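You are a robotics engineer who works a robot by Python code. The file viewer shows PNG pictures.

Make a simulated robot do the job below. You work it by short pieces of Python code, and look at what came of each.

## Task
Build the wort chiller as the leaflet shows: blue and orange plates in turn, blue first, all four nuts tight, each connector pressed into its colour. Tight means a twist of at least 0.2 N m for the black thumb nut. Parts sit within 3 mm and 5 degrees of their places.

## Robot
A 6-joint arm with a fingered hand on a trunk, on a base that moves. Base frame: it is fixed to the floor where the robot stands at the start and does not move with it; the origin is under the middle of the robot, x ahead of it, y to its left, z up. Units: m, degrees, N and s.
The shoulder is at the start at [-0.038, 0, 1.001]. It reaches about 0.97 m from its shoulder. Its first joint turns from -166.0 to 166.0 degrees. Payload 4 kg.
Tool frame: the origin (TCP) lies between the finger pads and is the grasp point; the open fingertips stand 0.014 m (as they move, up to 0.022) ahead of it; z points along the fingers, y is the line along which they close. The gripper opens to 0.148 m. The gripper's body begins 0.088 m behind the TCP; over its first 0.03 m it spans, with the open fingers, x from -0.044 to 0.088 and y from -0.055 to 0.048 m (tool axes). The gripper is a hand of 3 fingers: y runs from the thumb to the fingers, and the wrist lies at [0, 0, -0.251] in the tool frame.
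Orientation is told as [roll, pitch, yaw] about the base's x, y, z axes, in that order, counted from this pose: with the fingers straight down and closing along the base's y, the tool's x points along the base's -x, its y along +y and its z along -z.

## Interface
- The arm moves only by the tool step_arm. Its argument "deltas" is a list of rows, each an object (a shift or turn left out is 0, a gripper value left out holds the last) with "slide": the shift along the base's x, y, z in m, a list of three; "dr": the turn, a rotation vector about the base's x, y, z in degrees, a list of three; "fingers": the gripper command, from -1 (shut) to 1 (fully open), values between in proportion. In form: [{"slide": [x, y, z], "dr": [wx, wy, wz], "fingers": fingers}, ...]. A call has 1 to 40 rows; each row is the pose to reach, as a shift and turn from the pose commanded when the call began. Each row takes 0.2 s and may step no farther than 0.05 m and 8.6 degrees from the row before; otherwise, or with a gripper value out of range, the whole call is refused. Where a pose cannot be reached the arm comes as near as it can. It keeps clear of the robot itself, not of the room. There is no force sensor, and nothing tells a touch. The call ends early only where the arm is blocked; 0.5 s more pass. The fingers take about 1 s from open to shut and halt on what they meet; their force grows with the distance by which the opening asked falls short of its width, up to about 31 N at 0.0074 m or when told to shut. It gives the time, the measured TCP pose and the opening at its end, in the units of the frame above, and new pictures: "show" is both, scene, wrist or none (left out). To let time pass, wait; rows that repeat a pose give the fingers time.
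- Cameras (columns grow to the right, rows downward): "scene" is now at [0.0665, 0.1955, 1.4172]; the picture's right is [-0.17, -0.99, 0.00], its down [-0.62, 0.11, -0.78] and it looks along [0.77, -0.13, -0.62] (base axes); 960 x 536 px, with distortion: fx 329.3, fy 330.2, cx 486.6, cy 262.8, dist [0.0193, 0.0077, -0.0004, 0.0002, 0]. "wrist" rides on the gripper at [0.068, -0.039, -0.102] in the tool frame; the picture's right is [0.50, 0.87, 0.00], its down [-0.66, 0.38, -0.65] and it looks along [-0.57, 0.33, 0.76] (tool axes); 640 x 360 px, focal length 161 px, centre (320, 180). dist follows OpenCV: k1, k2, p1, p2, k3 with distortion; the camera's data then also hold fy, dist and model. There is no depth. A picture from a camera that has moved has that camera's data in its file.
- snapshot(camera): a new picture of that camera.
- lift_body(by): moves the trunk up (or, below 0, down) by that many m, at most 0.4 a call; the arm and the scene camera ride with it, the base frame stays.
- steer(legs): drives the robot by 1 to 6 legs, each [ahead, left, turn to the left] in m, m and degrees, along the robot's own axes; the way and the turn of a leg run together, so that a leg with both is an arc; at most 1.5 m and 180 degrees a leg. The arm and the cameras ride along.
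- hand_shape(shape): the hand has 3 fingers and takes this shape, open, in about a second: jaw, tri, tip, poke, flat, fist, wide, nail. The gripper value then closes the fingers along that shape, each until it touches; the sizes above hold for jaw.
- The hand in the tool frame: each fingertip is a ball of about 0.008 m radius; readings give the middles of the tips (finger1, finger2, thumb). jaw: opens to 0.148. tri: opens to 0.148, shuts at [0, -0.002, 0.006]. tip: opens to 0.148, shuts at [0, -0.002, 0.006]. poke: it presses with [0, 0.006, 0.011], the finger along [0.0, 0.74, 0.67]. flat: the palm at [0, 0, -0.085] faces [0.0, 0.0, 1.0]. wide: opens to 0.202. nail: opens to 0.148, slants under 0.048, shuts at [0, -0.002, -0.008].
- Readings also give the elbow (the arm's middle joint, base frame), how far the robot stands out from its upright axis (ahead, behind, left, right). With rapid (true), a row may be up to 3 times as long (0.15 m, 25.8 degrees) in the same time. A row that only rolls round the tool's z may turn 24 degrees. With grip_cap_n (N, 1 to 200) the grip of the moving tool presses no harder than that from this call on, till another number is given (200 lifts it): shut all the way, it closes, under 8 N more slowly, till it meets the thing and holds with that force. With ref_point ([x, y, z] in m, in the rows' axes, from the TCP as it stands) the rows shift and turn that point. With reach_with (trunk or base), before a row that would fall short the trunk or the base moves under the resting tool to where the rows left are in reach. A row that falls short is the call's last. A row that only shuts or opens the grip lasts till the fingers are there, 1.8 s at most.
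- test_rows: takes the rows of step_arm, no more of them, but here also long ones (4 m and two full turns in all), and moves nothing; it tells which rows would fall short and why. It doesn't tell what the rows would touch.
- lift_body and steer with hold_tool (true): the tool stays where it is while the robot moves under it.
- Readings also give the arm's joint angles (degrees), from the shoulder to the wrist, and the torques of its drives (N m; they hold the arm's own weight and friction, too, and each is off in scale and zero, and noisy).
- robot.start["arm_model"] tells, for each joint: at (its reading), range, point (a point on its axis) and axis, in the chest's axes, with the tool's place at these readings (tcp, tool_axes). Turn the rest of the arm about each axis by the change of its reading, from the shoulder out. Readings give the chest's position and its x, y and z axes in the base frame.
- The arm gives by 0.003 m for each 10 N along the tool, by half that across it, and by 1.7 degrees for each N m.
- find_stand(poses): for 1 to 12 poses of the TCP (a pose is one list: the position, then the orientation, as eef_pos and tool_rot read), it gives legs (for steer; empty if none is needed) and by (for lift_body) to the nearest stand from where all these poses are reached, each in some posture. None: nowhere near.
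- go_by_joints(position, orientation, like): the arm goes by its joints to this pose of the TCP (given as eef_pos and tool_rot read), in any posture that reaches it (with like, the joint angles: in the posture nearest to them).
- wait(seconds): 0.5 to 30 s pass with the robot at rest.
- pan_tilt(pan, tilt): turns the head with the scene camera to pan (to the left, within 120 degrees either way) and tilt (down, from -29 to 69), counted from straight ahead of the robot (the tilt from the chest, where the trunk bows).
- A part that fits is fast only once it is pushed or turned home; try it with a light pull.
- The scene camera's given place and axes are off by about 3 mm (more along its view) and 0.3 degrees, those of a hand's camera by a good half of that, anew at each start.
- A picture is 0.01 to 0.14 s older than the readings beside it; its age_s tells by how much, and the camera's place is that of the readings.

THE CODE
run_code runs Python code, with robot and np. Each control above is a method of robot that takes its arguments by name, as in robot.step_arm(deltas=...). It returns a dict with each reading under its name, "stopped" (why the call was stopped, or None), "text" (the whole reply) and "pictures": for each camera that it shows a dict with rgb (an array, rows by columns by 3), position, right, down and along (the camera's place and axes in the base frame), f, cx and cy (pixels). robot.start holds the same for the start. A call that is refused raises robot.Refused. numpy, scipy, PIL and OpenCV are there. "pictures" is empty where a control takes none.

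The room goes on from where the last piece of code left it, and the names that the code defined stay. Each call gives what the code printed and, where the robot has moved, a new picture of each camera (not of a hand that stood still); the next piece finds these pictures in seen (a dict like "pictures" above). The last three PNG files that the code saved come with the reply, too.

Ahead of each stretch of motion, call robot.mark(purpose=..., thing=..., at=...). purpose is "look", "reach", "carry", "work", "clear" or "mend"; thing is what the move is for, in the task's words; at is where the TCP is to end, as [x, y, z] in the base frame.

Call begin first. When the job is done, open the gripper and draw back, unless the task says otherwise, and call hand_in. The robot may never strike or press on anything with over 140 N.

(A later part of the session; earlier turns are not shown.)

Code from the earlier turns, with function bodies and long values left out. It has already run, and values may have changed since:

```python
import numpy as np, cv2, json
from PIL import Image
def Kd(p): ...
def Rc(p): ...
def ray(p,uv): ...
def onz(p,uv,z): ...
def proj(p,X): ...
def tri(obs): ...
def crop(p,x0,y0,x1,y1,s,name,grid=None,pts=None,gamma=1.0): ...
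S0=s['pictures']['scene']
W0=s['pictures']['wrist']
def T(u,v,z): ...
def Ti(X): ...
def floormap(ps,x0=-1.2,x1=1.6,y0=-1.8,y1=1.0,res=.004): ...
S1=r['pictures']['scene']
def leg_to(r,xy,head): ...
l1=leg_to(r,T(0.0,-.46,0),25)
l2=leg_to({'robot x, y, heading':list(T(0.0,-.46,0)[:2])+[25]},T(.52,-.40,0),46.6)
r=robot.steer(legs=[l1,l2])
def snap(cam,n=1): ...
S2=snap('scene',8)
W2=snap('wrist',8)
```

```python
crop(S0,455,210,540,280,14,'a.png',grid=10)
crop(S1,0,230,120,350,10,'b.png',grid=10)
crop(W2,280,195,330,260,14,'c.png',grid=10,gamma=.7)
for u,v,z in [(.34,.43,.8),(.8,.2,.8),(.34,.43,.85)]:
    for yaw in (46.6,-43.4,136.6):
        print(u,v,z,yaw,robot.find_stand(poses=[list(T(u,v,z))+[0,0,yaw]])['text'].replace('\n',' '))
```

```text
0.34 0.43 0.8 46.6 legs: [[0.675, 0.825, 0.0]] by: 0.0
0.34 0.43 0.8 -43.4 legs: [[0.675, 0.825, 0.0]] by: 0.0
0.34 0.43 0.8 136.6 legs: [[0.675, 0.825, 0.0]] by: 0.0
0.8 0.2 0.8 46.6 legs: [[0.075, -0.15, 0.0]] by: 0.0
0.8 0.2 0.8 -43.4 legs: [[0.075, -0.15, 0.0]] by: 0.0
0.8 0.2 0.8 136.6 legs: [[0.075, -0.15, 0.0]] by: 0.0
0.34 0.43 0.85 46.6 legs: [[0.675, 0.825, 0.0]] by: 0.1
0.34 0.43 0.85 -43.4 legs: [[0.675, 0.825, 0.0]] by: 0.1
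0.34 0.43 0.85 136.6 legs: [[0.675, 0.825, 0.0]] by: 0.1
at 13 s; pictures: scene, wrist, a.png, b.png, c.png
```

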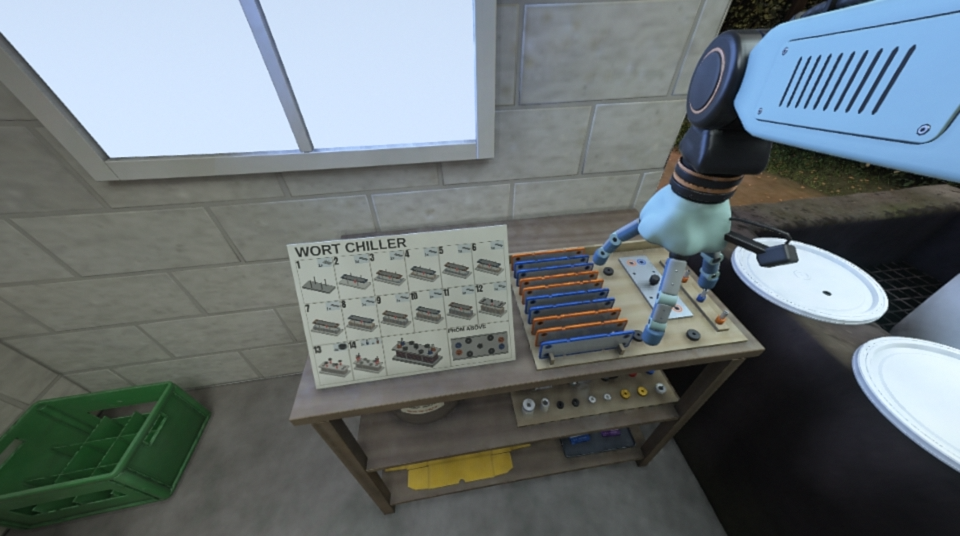

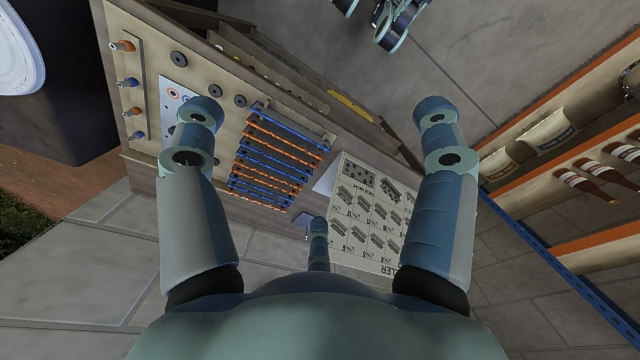

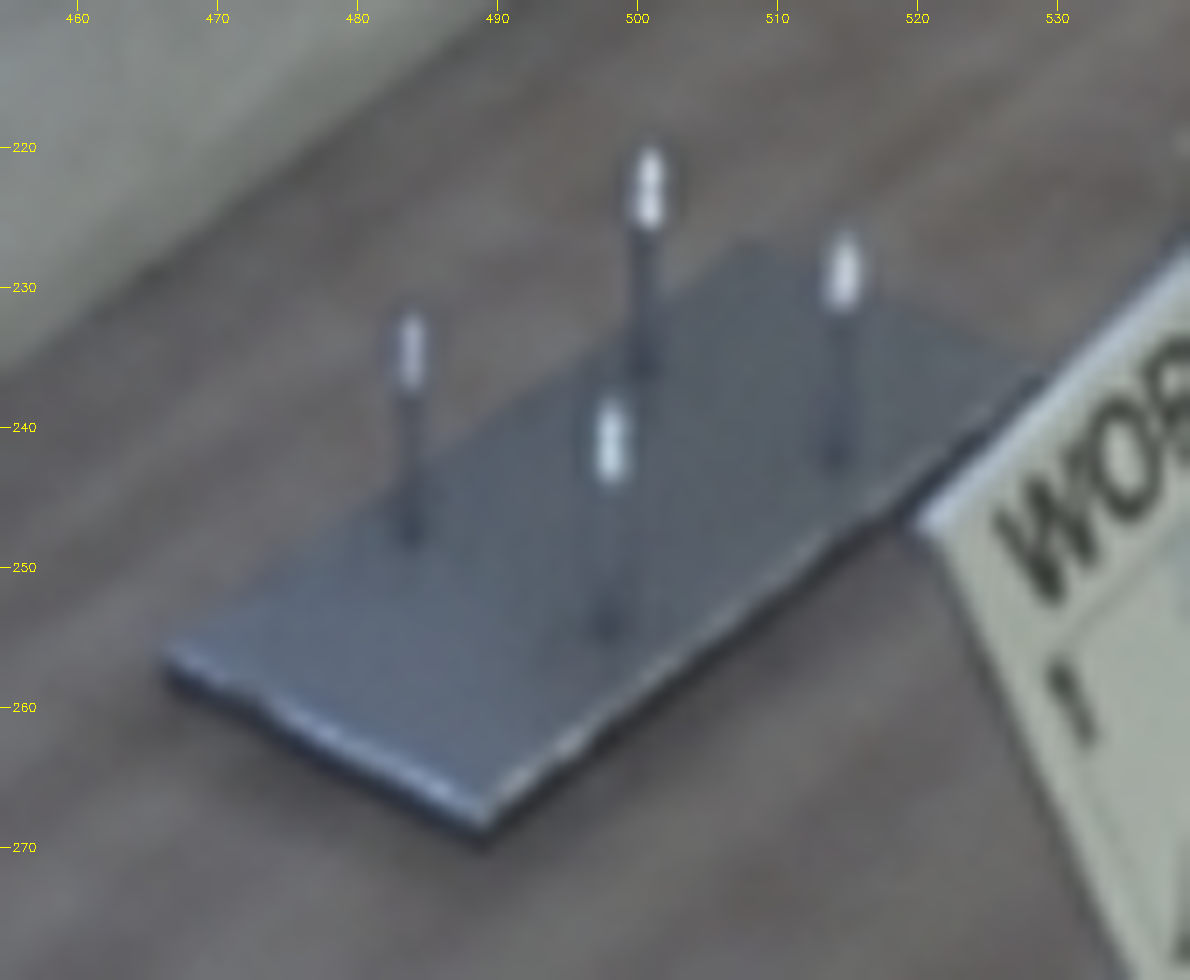

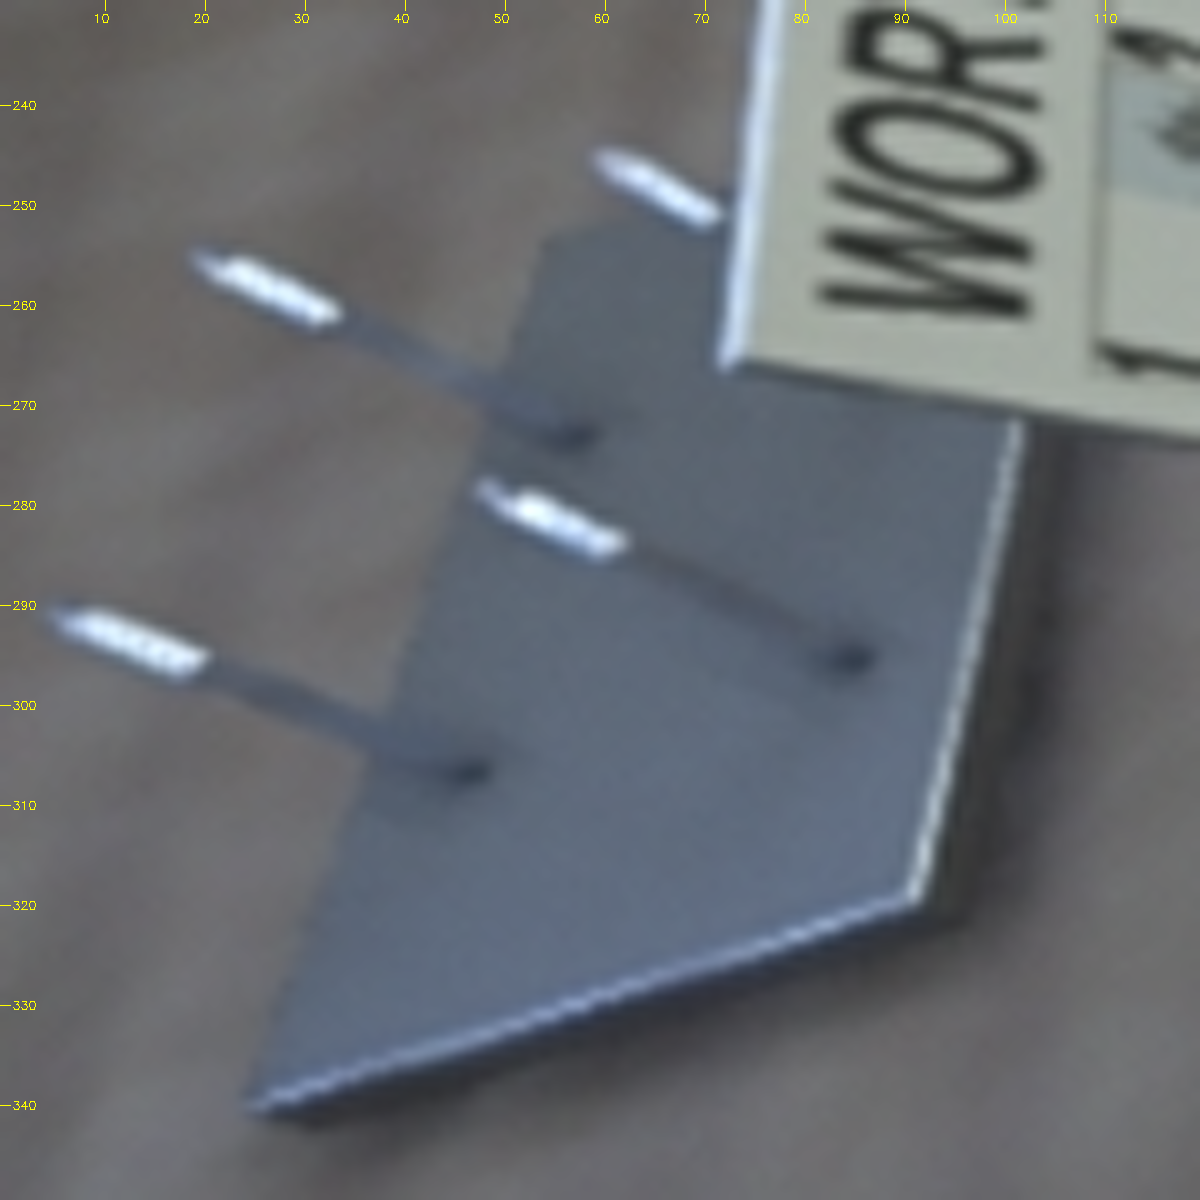

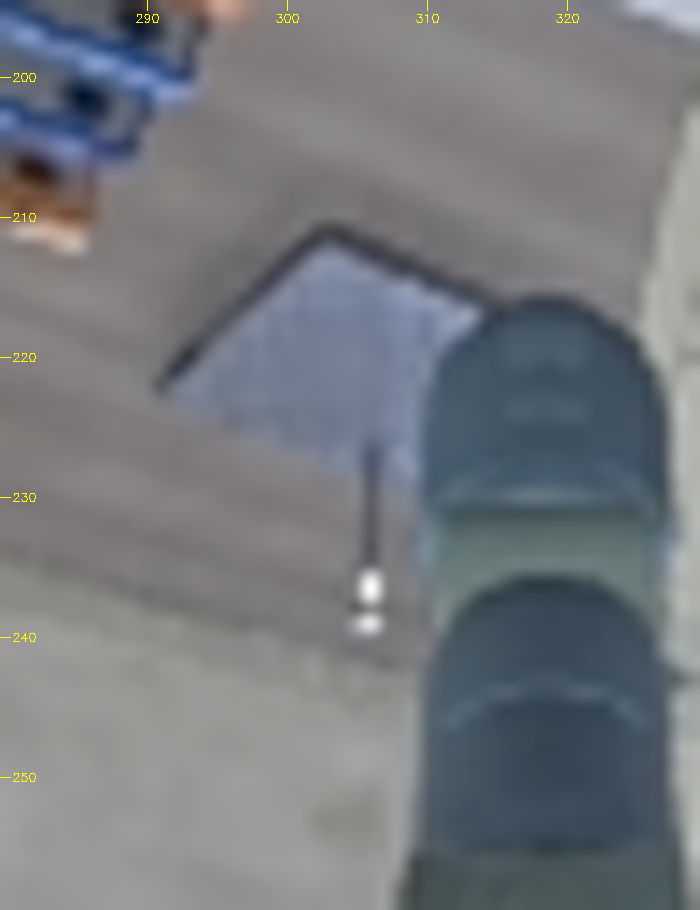

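```python
def height(p,uv_base,uv_top,z0):
    B=onz(p,uv_base,z0)
    zs=np.arange(z0,z0+.2,.0002);e=np.linalg.norm(proj(p,np.c_[np.tile(B[:2],(len(zs),1)),zs])-uv_top,axis=1)
    return Ti(B),zs[e.argmin()],e.min()
z0=.756
print('base S0',[Ti(onz(S0,uv,z0))[:2] for uv in [(465.7,256.3),(488.8,268),(507.5,226.3)]])
print('base S1',[Ti(onz(S1,uv,z0))[:2] for uv in [(24,340.3),(91,319.5),(53.8,253.3)]])
print('base W2',[Ti(onz(W2,uv,z0))[:2] for uv in [(303,211.5),(291,222.6)]])
for p,a,b in [(S0,(483.8,247.7),(484,231.8)),(S0,(497.7,254.3),(498.2,237.9)),(S0,(500.5,236),(501,220)),(S0,(514,242.3),(515,226)),(S1,(46.5,306.7),(4.5,291)),(S1,(84.5,295.5),(47,278)),(S1,(57.3,273.2),(18.5,255))]:
    print(height(p,a,b,z0))
def sb(x,y): return (500+x/6-.5,230+y/6-.5)
def wc(x,y): return (90+x/6-.5,10+y/6-.5)
pairs={'p1 TL':((245,678),(1443,850)),'p1 TR':((808,604),(958,592)),'p2 TL':((220,604),(1404,902)),'p2 TR':((767,540),(934,665)),'p10 TL':((72,155),(1178,1214)),'p10 TR':((510,104),(808,1080)),
'nutA':((1163,622),(527,295)),'nutB':((830,627),(746,487)),'nutD':((653,240),(752,912)),'conn1 top':((1357,490),(133,218)),'conn3 top':((1130,247),(207,628)),'cover corner':((1161,513),(415,390)),'port':((1060,470),(497,498)),'tray FL':((222,838),(1483,762)),'p1 hole':((289,700),(1412,812)),'p1 holeR':((760,636),(1013,594)),'p1 BL':((236,770),(1438,790))}
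for k,(a,b) in pairs.items():
    X,e=tri([(S2,sb(*a)),(W2,wc(*b))]);print(k,Ti(X),e)
print('table',[Ti(onz(S2,uv,.75)) for uv in [(290,421),(764,348)]])
print('leaflet',[Ti(onz(S2,uv,z)) for uv,z in [((316,388),.756),((515,359),.756),((286.5,244),1.022),((506,224),1.022)]])
```

```text
base S0 [array([0.2241, 0.4953]), array([0.2159, 0.3987]), array([0.4582, 0.4746])]
base S1 [array([0.2282, 0.5   ]), array([0.2181, 0.4034]), array([0.4596, 0.4771])]
base W2 [array([0.4261, 0.3848]), array([0.4368, 0.4854])]
(array([0.2971, 0.4725, 0.756 ]), np.float64(0.8203999999999929), np.float64(0.3034297095089561))
(array([0.2919, 0.4133, 0.756 ]), np.float64(0.8215999999999928), np.float64(0.06633423821911451))
(array([0.389 , 0.4625, 0.756 ]), np.float64(0.8221999999999927), np.float64(0.009494872536759522))
(array([0.3819, 0.4027, 0.756 ]), np.float64(0.8225999999999927), np.float64(0.036246145655444345))
(array([0.2977, 0.4756, 0.756 ]), np.float64(0.8225999999999927), np.float64(0.4586201555647206))
(array([0.292, 0.417, 0.756]), np.float64(0.8245999999999925), np.float64(0.2892154236770868))
(array([0.3889, 0.4663, 0.756 ]), np.float64(0.8239999999999925), np.float64(0.17308904091588817))
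p1 TL [0.5096 0.0507 0.8168] [array([0.1, 0.2]), array([-0. ,  0.2])]
p1 TR [0.7213 0.0496 0.8171] [array([-0.1, -0.1]), array([ 0. , -0.2])]
p2 TL [0.5097 0.0834 0.816 ] [array([0.1, 0.3]), array([-0.1,  0.2])]
p2 TR [0.723  0.0826 0.8134] [array([-0.2, -0.4]), array([ 0. , -0.4])]
p10 TL [0.511  0.3407 0.8185] [array([ 0. , -0.9]), array([ 0.3, -0.6])]
p10 TR [0.7249 0.3429 0.8156] [array([ 0., -0.]), array([ 0., -0.])]
nutA [0.8865 0.0517 0.7668] [array([0.3, 0.2]), array([0.2, 0.4])]
nutB [0.8822 0.1751 0.5829] [array([2.7, 2.6]), array([0.8, 3.4])]
nutD [0.7796 0.2821 0.7748] [array([0., 0.]), array([-0.,  0.])]
conn1 top [0.974  0.0791 0.7975] [array([0.4, 0.2]), array([0.4, 0.6])]
conn3 top [0.9924 0.2404 0.778 ] [array([-0.1, -0.3]), array([ 0.2, -0.3])]
cover corner [0.93   0.1106 0.7546] [array([-0.2, -0.2]), array([-0.1, -0.3])]
port [0.905  0.1399 0.7518] [array([0., 0.]), array([0., 0.])]
tray FL [0.4991 0.0261 0.7587] [array([-0.4, -0.8]), array([ 0.2, -0.7])]
p1 hole [0.5268 0.0483 0.8028] [array([0.1, 0.2]), array([-0. ,  0.2])]
p1 holeR [0.7057 0.0468 0.8038] [array([0.1, 0.2]), array([-0. ,  0.2])]
p1 BL [0.5107 0.0483 0.7637] [array([-0.2, -0.4]), array([ 0.1, -0.3])]
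table [array([-0.0024,  0.0014,  0.75  ]), array([1.0324, 0.0005, 0.75  ])]
leaflet [array([0.0346, 0.0596, 0.756 ]), array([0.4593, 0.0576, 0.756 ]), array([0.0384, 0.2069, 1.022 ]), array([0.4588, 0.2044, 1.022 ])]
at 13 s; pictures: none, as the robot has not moved
```

```python
for n,obs in {'far right corner':[(S0,(507.5,226.3)),(S1,(53.8,253.3)),(W2,(290.8,222.4))],'far right rod base':[(S0,(500.5,236)),(S1,(57.3,273.2)),(W2,(305.6,226.3))],'rod top':[(S0,(501,220)),(S1,(18.5,255)),(W2,(305.3,239.3))]}.items():
    X,e=tri(obs);print(n,Ti(X),e)
cur=np.array(r['eef_pos'])
for v in (.25,.28,.3,.33,.36,.4,.45,.5):
    d=T(.53,v,.8)-cur
    q=robot.test_rows(deltas=[{'slide':d.tolist()}])
    print(v,q['text'].replace('\n',' | '))
print(q.keys())
```

```text
far right corner [0.4438 0.4669 0.7672] [array([-0.1, -0.2]), array([-0.2, -0. ]), array([ 0.1, -0.2])]
far right rod base [0.3744 0.4557 0.7684] [array([-0.5, -0.4]), array([-0.5, -0.5]), array([ 0.3, -0.6])]
rod top [0.3727 0.4542 0.8343] [array([-0.3, -0.3]), array([ 0.9, -0.2]), array([ 0.1, -0.1])]
0.25 every row is in reach | fingertips at the last pose, as now bent (base frame): [[0.904, -0.295, 0.794], [1.0, -0.19, 0.794], [1.042, -0.326, 0.794]]
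0.28 every row is in reach | fingertips at the last pose, as now bent (base frame): [[0.924, -0.273, 0.794], [1.02, -0.168, 0.794], [1.063, -0.304, 0.794]]
0.3 would fall short: row 1 (row 1: the arm is stretched; short by 0.016 m and 0.0 degrees; the last pose is in reach with the trunk moved by 0.15 m; with reach_with the robot looks for a place from which the rows are in reach) | fingertips at the last pose, as now bent (base frame): [[0.938, -0.258, 0.794], [1.034, -0.154, 0.794], [1.077, -0.289, 0.794]]
0.33 would fall short: row 1 (row 1: the arm is stretched; short by 0.054 m and 0.0 degrees; no clear posture reaches the last pose from here; it does with the base 0.1 m ahead and 0.0 to the left; it does with the tool turned by [22.0, -20.0, 0.0] degrees about the base axes; with reach_with the robot looks for a place from which the rows are in reach) | fingertips at the last pose, as now bent (base frame): [[0.959, -0.236, 0.794], [1.055, -0.132, 0.794], [1.097, -0.268, 0.794]]
0.36 would fall short: row 1 (row 1: the arm is stretched; short by 0.093 m and 0.0 degrees; no clear posture reaches the last pose from here; it does with the base 0.2 m ahead and 0.0 to the left; it does with the tool turned by [22.0, -20.0, 0.0] degrees about the base axes; with reach_with the robot looks for a place from which the rows are in reach) | fingertips at the last pose, as now bent (base frame): [[0.979, -0.215, 0.794], [1.075, -0.11, 0.794], [1.118, -0.246, 0.794]]
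0.4 would fall short: row 1 (row 1: the arm is stretched; short by 0.143 m and 0.0 degrees; no clear posture reaches the last pose from here; it does with the base 0.2 m ahead and 0.0 to the left; with reach_with the robot looks for a place from which the rows are in reach) | fingertips at the last pose, as now bent (base frame): [[1.007, -0.186, 0.794], [1.103, -0.081, 0.794], [1.145, -0.217, 0.794]]
0.45 would fall short: row 1 (row 1: the arm is stretched; short by 0.203 m and 0.0 degrees; no clear posture reaches the last pose from here; it does with the base 0.2 m ahead and 0.0 to the left and the trunk moved by 0.15; with reach_with the robot looks for a place from which the rows are in reach) | fingertips at the last pose, as now bent (base frame): [[1.041, -0.149, 0.794], [1.137, -0.045, 0.794], [1.18, -0.18, 0.794]]
0.5 would fall short: row 1 (row 1: the arm is stretched; short by 0.26 m and 0.0 degrees; no clear posture reaches the last pose from here; it does with the base 0.3 m ahead and 0.0 to the left; with reach_with the robot looks for a place from which the rows are in reach) | fingertips at the last pose, as now bent (base frame): [[1.075, -0.113, 0.794], [1.172, -0.008, 0.794], [1.214, -0.144, 0.794]]
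dict_keys(['stopped', 'text', 'would fall short', 'fingertips at the last pose, as now bent (base frame)', 'pictures'])
at 13 s; pictures: scene, wrist
```

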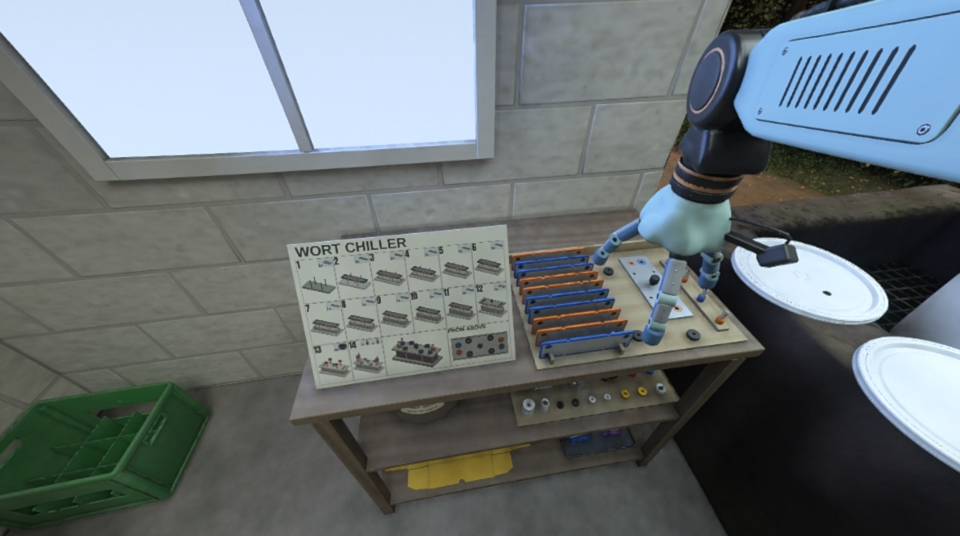

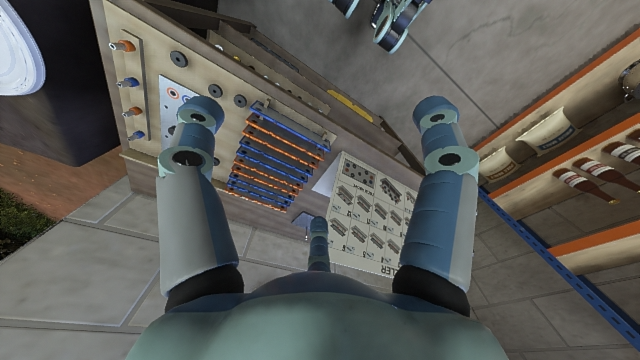

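```python
crop(S1,400,330,700,536,5,'a.png',grid=20)
crop(W0,310,0,450,70,10,'b.png',grid=10,gamma=.7)
crop(S2,280,350,780,536,3,'c.png',grid=20,gamma=.7)
```

```text
at 13 s; pictures: a.png, b.png, c.png
```

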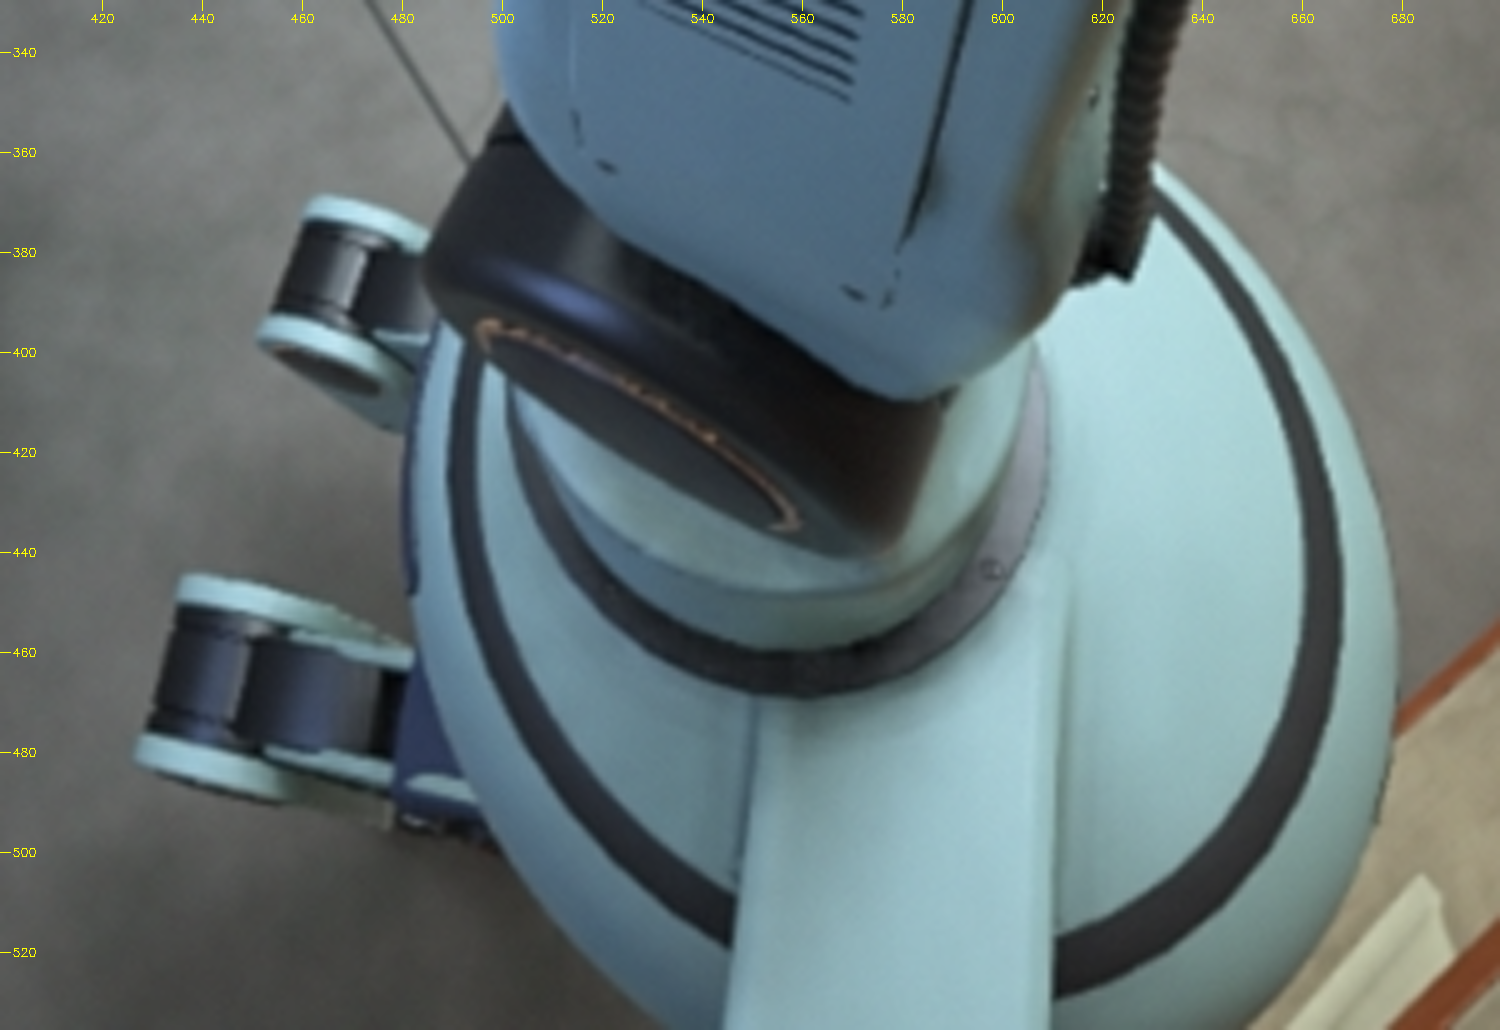

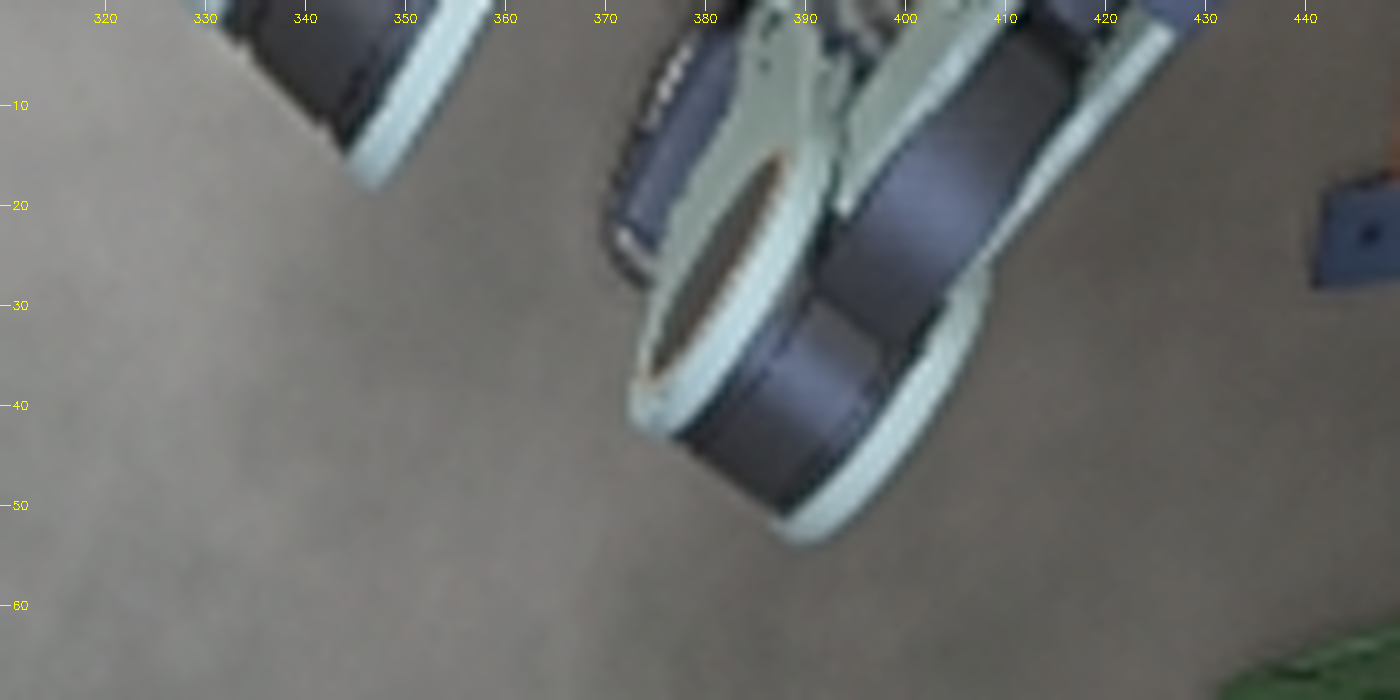

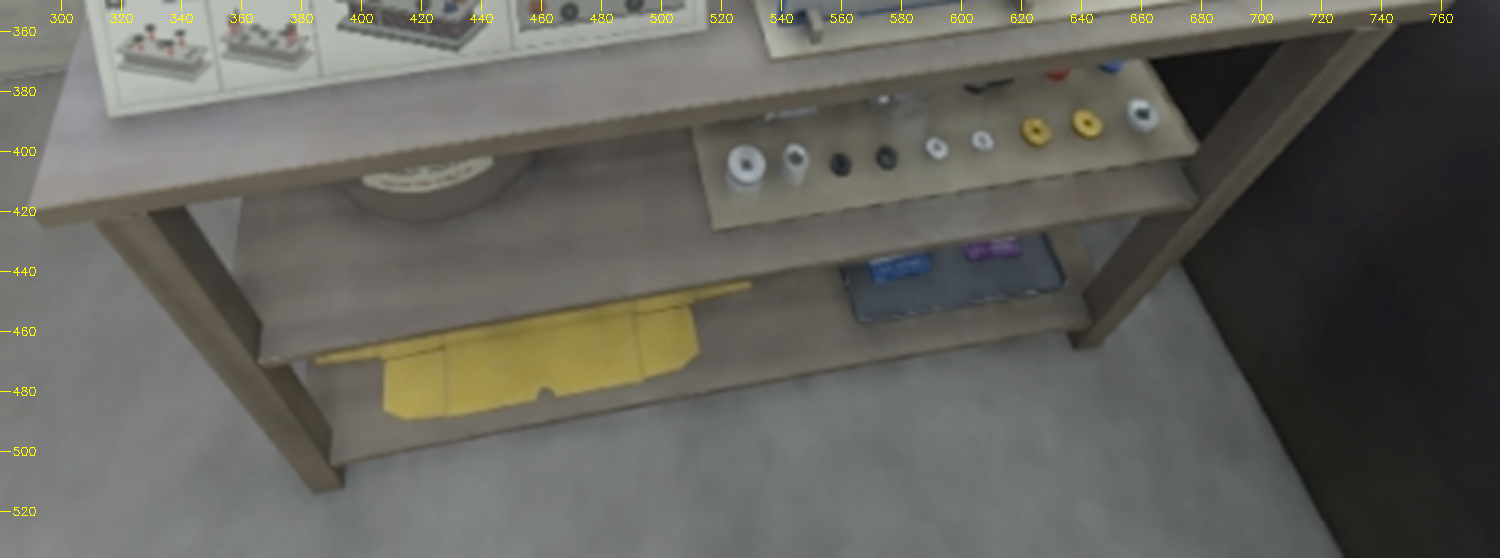

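```python
print(tri([(S1,(427,480)),(W0,(389.5,53))]),tri([(S1,(451.5,396)),(W0,(346.5,18))]))
print([onz(S1,(482,440),z) for z in (.6,.7,.75,.8)])
print([onz(S1,(679,465),z) for z in (.6,.7,.75,.8)])
print([Ti(onz(S2,(385,513),0)),Ti(onz(S2,(643,466),0))])
for z in (.8,.85):
  for v in np.arange(.28,.34,.005):
    d=T(.53,v,z)-cur
    q=robot.test_rows(deltas=[{'slide':d.tolist()}])
    print(z,round(v,3),q['text'][:170].replace('\n',' | '))
for v in np.arange(.3,.46,.02):
    print(round(v,3),[robot.find_stand(poses=[list(T(u,v,.82))+[0,0,46.6]])['text'].replace('\n',' ') for u in (.33,.6)])
```

```text
(array([0.1602, 0.1455, 0.3509]), [array([ 0.6, -0.4]), array([-0. ,  0.5])]) (array([ 0.1653, -0.0673,  0.354 ]), [array([ 0.2, -0.1]), array([0. , 0.3])])
[array([0.0355, 0.0492, 0.6   ]), array([0.0311, 0.0607, 0.7   ]), array([0.0289, 0.0665, 0.75  ]), array([0.0268, 0.0722, 0.8   ])]
[array([-0.3632, -0.0152,  0.6   ]), array([-0.3174,  0.0044,  0.7   ]), array([-0.2945,  0.0142,  0.75  ]), array([-0.2716,  0.024 ,  0.8   ])]
[array([0.0296, 0.001 , 0.    ]), array([ 0.9819, -0.0093,  0.    ])]
0.8 0.28 every row is in reach | fingertips at the last pose, as now bent (base frame): [[0.924, -0.273, 0.794], [1.02, -0.168, 0.794], [1.063, -0.304, 0.794]]
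0.8 0.285 every row is in reach | fingertips at the last pose, as now bent (base frame): [[0.928, -0.269, 0.794], [1.024, -0.165, 0.794], [1.066, -0.3, 0.794]]
0.8 0.29 would fall short: row 1 (row 1: the arm is stretched; short by 0.003 m and 0.0 degrees; the last pose is in reach with the trunk moved by 0.05 m; with reach_with the robo
0.8 0.295 would fall short: row 1 (row 1: the arm is stretched; short by 0.01 m and 0.0 degrees; the last pose is in reach with the trunk moved by 0.1 m; with reach_with the robot 
0.8 0.3 would fall short: row 1 (row 1: the arm is stretched; short by 0.016 m and 0.0 degrees; the last pose is in reach with the trunk moved by 0.15 m; with reach_with the robo
0.8 0.305 would fall short: row 1 (row 1: the arm is stretched; short by 0.022 m and 0.0 degrees; the last pose is in reach with the trunk moved by 0.15 m; with reach_with the robo
0.8 0.31 would fall short: row 1 (row 1: the arm is stretched; short by 0.029 m and 0.0 degrees; no clear posture reaches the last pose from here; it does with the base 0.1 m ahea
0.8 0.315 would fall short: row 1 (row 1: the arm is stretched; short by 0.036 m and 0.0 degrees; no clear posture reaches the last pose from here; it does with the base 0.1 m ahea
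0.8 0.32 would fall short: row 1 (row 1: the arm is stretched; short by 0.042 m and 0.0 degrees; no clear posture reaches the last pose from here; it does with the base 0.1 m ahea
0.8 0.325 would fall short: row 1 (row 1: the arm is stretched; short by 0.049 m and 0.0 degrees; no clear posture reaches the last pose from here; it does with the base 0.1 m ahea
0.8 0.33 would fall short: row 1 (row 1: the arm is stretched; short by 0.054 m and 0.0 degrees; no clear posture reaches the last pose from here; it does with the base 0.1 m ahea
0.8 0.335 would fall short: row 1 (row 1: the arm is stretched; short by 0.061 m and 0.0 degrees; no clear posture reaches the last pose from here; it does with the base 0.1 m ahea
0.85 0.28 every row is in reach | fingertips at the last pose, as now bent (base frame): [[0.924, -0.273, 0.844], [1.02, -0.168, 0.844], [1.063, -0.304, 0.844]]
0.85 0.285 every row is in reach | fingertips at the last pose, as now bent (base frame): [[0.928, -0.269, 0.844], [1.024, -0.165, 0.844], [1.066, -0.3, 0.844]]
0.85 0.29 would fall short: row 1 (row 1: the arm is stretched; short by 0.008 m and 0.0 degrees; the last pose is in reach with the trunk moved by 0.1 m; with reach_with the robot
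0.85 0.295 would fall short: row 1 (row 1: the arm is stretched; short by 0.015 m and 0.0 degrees; the last pose is in reach with the trunk moved by 0.1 m; with reach_with the robot
0.85 0.3 would fall short: row 1 (row 1: the arm is stretched; short by 0.022 m and 0.0 degrees; the last pose is in reach with the trunk moved by 0.15 m; with reach_with the robo
0.85 0.305 would fall short: row 1 (row 1: the arm is stretched; short by 0.028 m and 0.0 degrees; the last pose is in reach with the trunk moved by 0.15 m; with reach_with the robo
0.85 0.31 would fall short: row 1 (row 1: the arm is stretched; short by 0.035 m and 0.0 degrees; the last pose is in reach with the trunk moved by 0.15 m; with reach_with the robo
0.85 0.315 would fall short: row 1 (row 1: the arm is stretched; short by 0.042 m and 0.0 degrees; no clear posture reaches the last pose from here; it does with the base 0.1 m ahea
0.85 0.32 would fall short: row 1 (row 1: the arm is stretched; short by 0.048 m and 0.0 degrees; no clear posture reaches the last pose from here; it does with the base 0.1 m ahea
0.85 0.325 would fall short: row 1 (row 1: the arm is stretched; short by 0.054 m and 0.0 degrees; no clear posture reaches the last pose from here; it does with the base 0.1 m ahea
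0.85 0.33 would fall short: row 1 (row 1: the arm is stretched; short by 0.059 m and 0.0 degrees; no clear posture reaches the last pose from here; it does with the base 0.1 m ahea
0.85 0.335 would fall short: row 1 (row 1: the arm is stretched; short by 0.067 m and 0.0 degrees; no clear posture reaches the last pose from here; it does with the base 0.1 m ahea
0.3 ['legs: [[0.075, 0.15, 0.0]] by: 0.1', 'legs: [[0.075, -0.075, 0.0]] by: 0.1']
0.32 ['legs: [[0.075, 0.15, 0.0]] by: 0.1', 'legs: [[0.075, -0.075, 0.0]] by: 0.1']
0.34 ['legs: [[0.075, 0.075, 0.0], [0.0, 0.0, -60.0]] by: 0.1', 'legs: [[0.075, -0.075, 0.0], [0.0, 0.0, 30.0]] by: 0.1']
0.36 ['legs: [[0.075, 0.15, 0.0], [0.0, 0.0, -90.0]] by: 0.0', 'legs: [[0.075, 0.0, 0.0], [0.0, 0.0, 90.0]] by: 0.0']
0.38 ['legs: [[0.675, 0.825, 0.0]] by: 0.0', 'legs: None by: None']
0.4 ['legs: [[0.675, 0.825, 0.0]] by: 0.0', 'legs: None by: None']
0.42 ['legs: [[0.675, 0.825, 0.0]] by: 0.0', 'legs: None by: None']
0.44 ['legs: [[0.675, 0.825, 0.0]] by: 0.0', 'legs: None by: None']
0.46 ['legs: [[0.675, 0.825, 0.0]] by: 0.0', 'legs: None by: None']
at 13 s; pictures: scene, wrist
```

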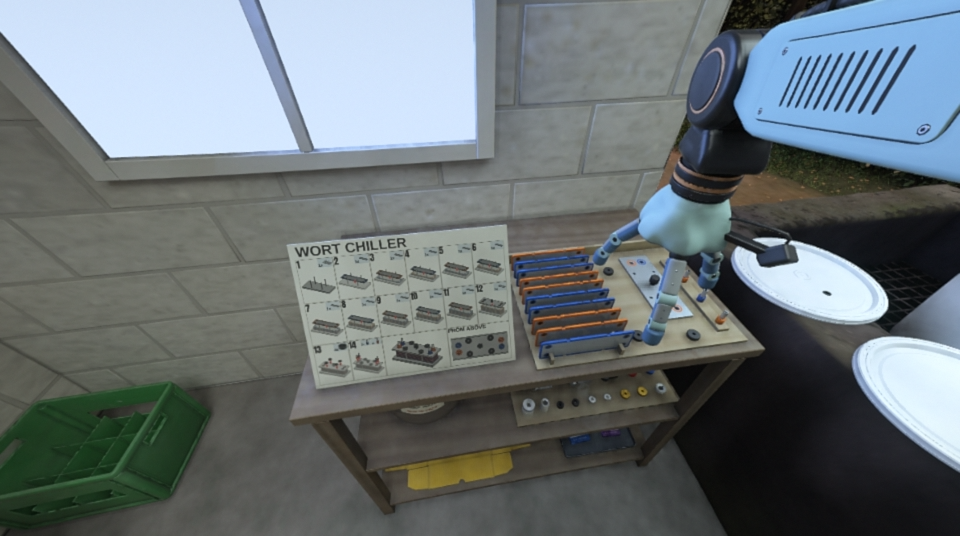

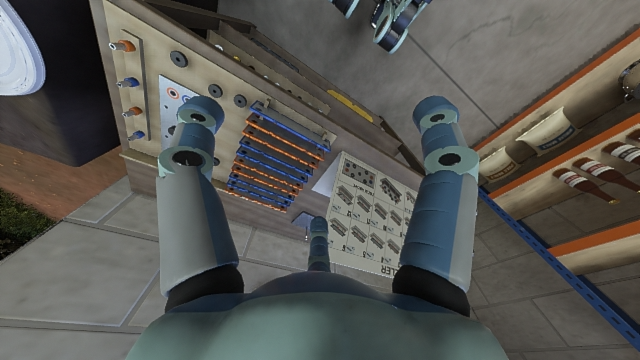

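```python
print(onz(W0,(370,21),.02))
robot.mark(purpose="reach",thing="first blue plate",at=[cur[0],cur[1],1.235])
r=robot.lift_body(by=0.15)
print(r['text'])
W3=snap('wrist',4);S3=snap('scene',2)
crop(W3,300,0,460,90,8,'b.png',grid=10,gamma=.7)
```

```text
[0.0717 0.0651 0.02  ]
time: 15.1
eef_pos: [0.822, -0.5495, 1.235]
tool_rot: [0.0, -0.1, 47.3]
finger_gap: 0.1478
shape: jaw
fingertips: [[0.0713, 0.0405, 0.0062], [-0.0715, 0.0414, 0.0053], [0.0004, -0.0815, 0.0067]]
joint angles: [14.7, -9.1, 0.0, 107.0, 1.5, 76.6, -105.0]
joint torques: [-0.54, -5.03, -0.23, -7.01, 0.0, -0.08, -0.05]
elbow: [0.5314, -0.7351, 1.5275]
trunk travel left (down, up): [-0.3, 0.017]
robot x, y, heading: [0.5381, -0.7397, 47.5]
stands out: [0.416, 0.26, 0.348, 0.26]
chest position: [0.5045, -0.7722, 1.1554]
chest axes: [[0.6743, 0.732, -0.0978], [-0.7355, 0.6775, 0.0], [0.0663, 0.072, 0.9952]]
head pan, tilt: [-10.0, 41.9]
at 15 s; pictures: scene, wrist, b.png
```

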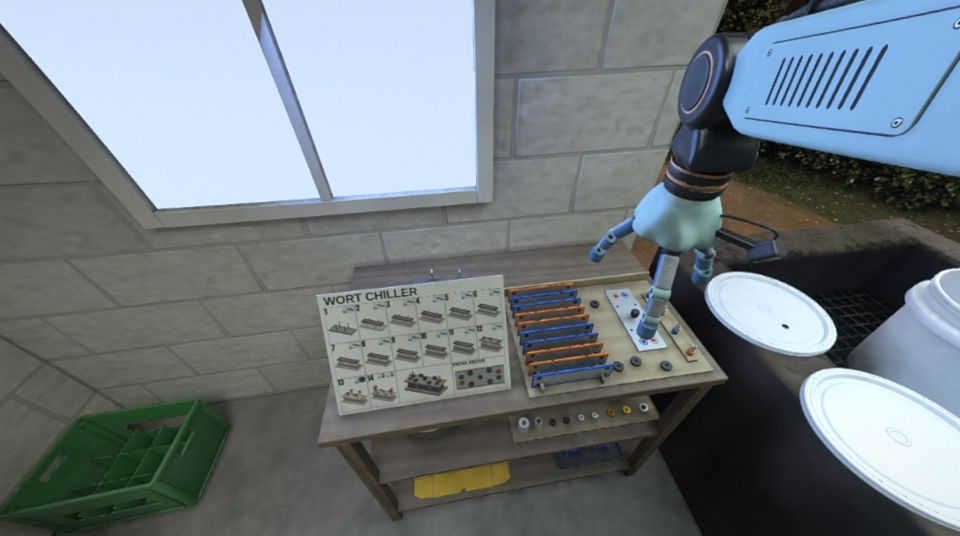

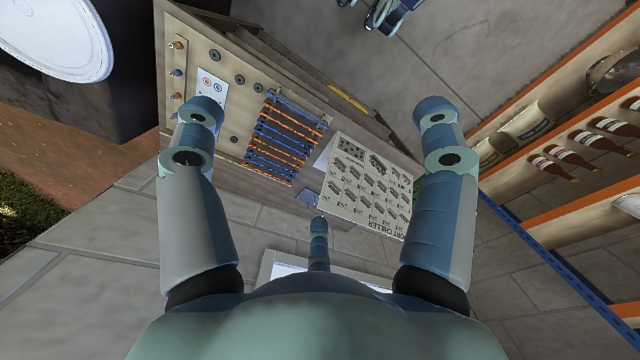

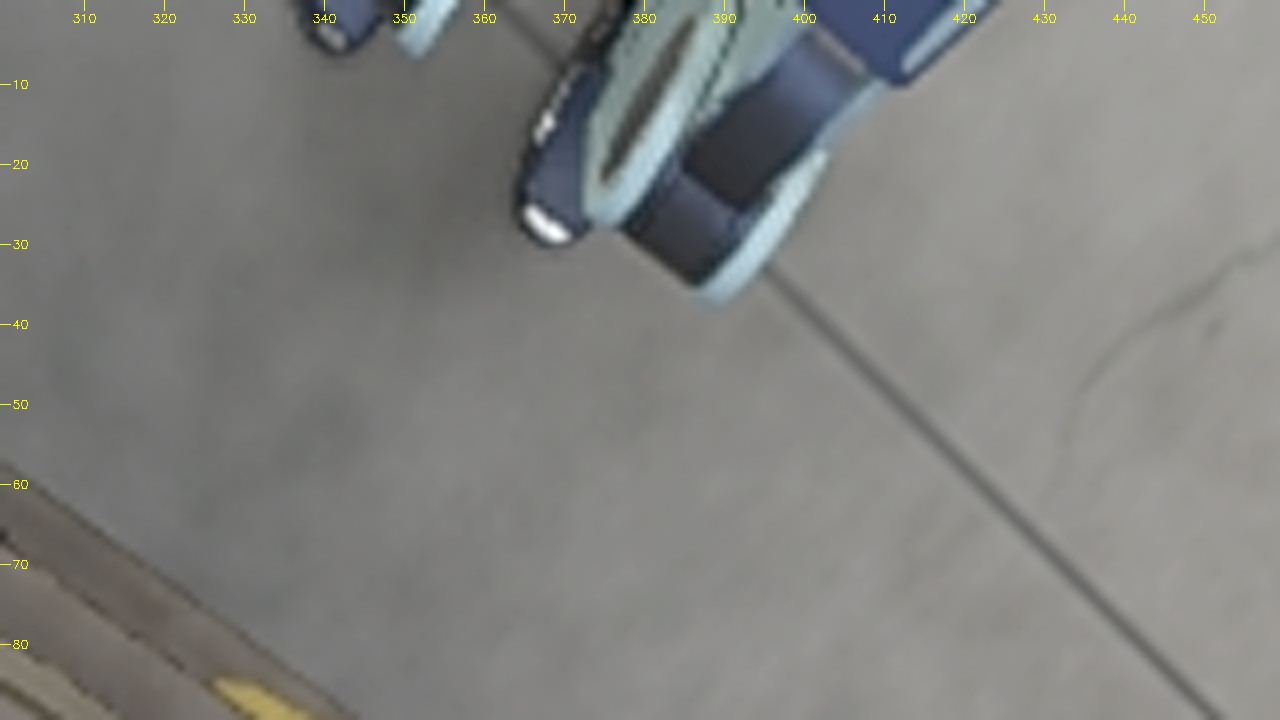

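```python
def Rob(r,X):
    x,y,h=r['robot x, y, heading'];h=np.radians(h);d=np.array(X)-[x,y,0]
    return np.array([d[0]*np.cos(h)+d[1]*np.sin(h),-d[0]*np.sin(h)+d[1]*np.cos(h),d[2]])
print('knee',[Rob(r,onz(W3,(388.5,37),z)) for z in (.35,.38,.42)],'toe',Rob(r,onz(W3,(368,30),.02)))
robot.mark(purpose="reach",thing="first blue plate",at=list(T(.53,.05,1.235)))
r=robot.pan_tilt(pan=-10,tilt=55)
t0=r['time']
l=leg_to(r,T(.45,-.285,0),46.6);print(l)
r=robot.steer(legs=[l])
print(r['text']);print(r['time']-t0,Ti(r['robot x, y, heading'][:2]+[0]))
```

```text
knee [array([0.099, 0.146, 0.35 ]), array([0.1041, 0.1379, 0.38  ]), array([0.1108, 0.1272, 0.42  ])] toe [0.0817 0.1053 0.02  ]
[0.11057677354860473, 0.07910902147054998, -0.9000000000000057]
time: 18.0
eef_pos: [0.8454, -0.4159, 1.236]
tool_rot: [0.0, 0.0, 46.6]
finger_gap: 0.1478
shape: jaw
fingertips: [[0.0713, 0.0405, 0.0062], [-0.0715, 0.0414, 0.0053], [0.0004, -0.0815, 0.0067]]
joint angles: [14.7, -9.1, 0.0, 106.9, 1.5, 76.6, -105.0]
joint torques: [-0.48, -5.53, -0.34, -6.82, -0.11, -0.13, -0.05]
elbow: [0.5513, -0.5969, 1.5297]
trunk travel left (down, up): [-0.3, 0.017]
robot x, y, heading: [0.5573, -0.6043, 46.6]
stands out: [0.419, 0.26, 0.346, 0.26]
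chest position: [0.5245, -0.6349, 1.1551]
chest axes: [[0.6854, 0.7213, -0.0996], [-0.7249, 0.6888, -0.0004], [0.0684, 0.0725, 0.995]]
head pan, tilt: [-10.0, 55.0]
1.6999999999999993 [ 0.4509 -0.2835  0.    ]
at 18 s; pictures: scene, wrist
```

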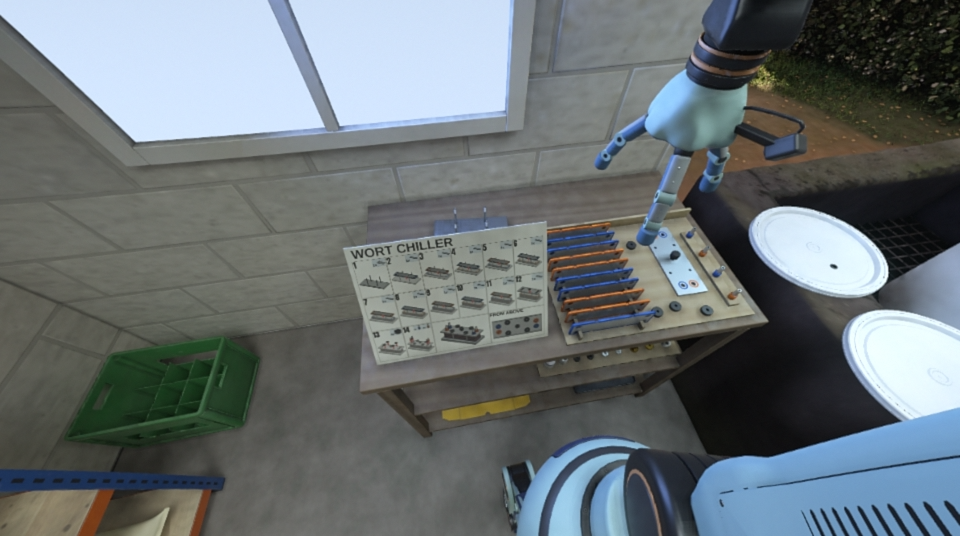

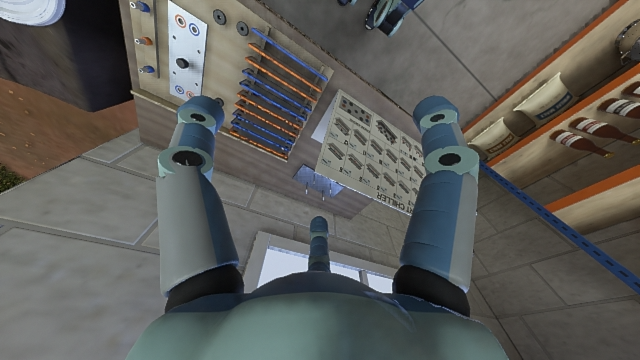

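```python
S4=snap('scene',6);W4=snap('wrist',12)
t0=r['time']
l=leg_to(r,T(.47,-.18,0),46.6);print(l)
robot.mark(purpose="reach",thing="first blue plate",at=list(T(.55,.155,1.235)))
r=robot.steer(legs=[l])
print(r['text']);print(r['time']-t0,Ti(r['robot x, y, heading'][:2]+[0]))
S5=snap('scene',6);W5=snap('wrist',12)
crop(S5,420,200,760,380,4,'a.png',grid=20)
crop(W5,200,0,380,200,7,'b.png',grid=10,gamma=.8)
```

```text
[0.10352199385200203, -0.019111145622133015, 0.0]
time: 21.0
eef_pos: [0.8613, -0.4064, 1.236]
tool_rot: [0.0, -0.1, 46.6]
finger_gap: 0.1478
shape: jaw
fingertips: [[0.0713, 0.0405, 0.0062], [-0.0715, 0.0414, 0.0053], [0.0004, -0.0815, 0.0067]]
joint angles: [14.7, -9.1, 0.0, 106.9, 1.5, 76.7, -105.0]
joint torques: [-0.19, -5.62, -0.29, -6.95, -0.02, -0.07, -0.09]
elbow: [0.5676, -0.5854, 1.5303]
trunk travel left (down, up): [-0.3, 0.017]
robot x, y, heading: [0.5728, -0.5936, 46.4]
stands out: [0.418, 0.26, 0.345, 0.26]
chest position: [0.54, -0.6248, 1.1564]
chest axes: [[0.6854, 0.7214, -0.099], [-0.7249, 0.6888, 0.0], [0.0682, 0.0718, 0.9951]]
head pan, tilt: [-10.0, 55.0]
stopped in leg 1: the robot was blocked (the scanner: something stands in the base's way); the commanded pose is now the measured one
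3.0 [ 0.4548 -0.2651  0.    ]
at 21 s; pictures: scene, wrist, a.png, b.png
```

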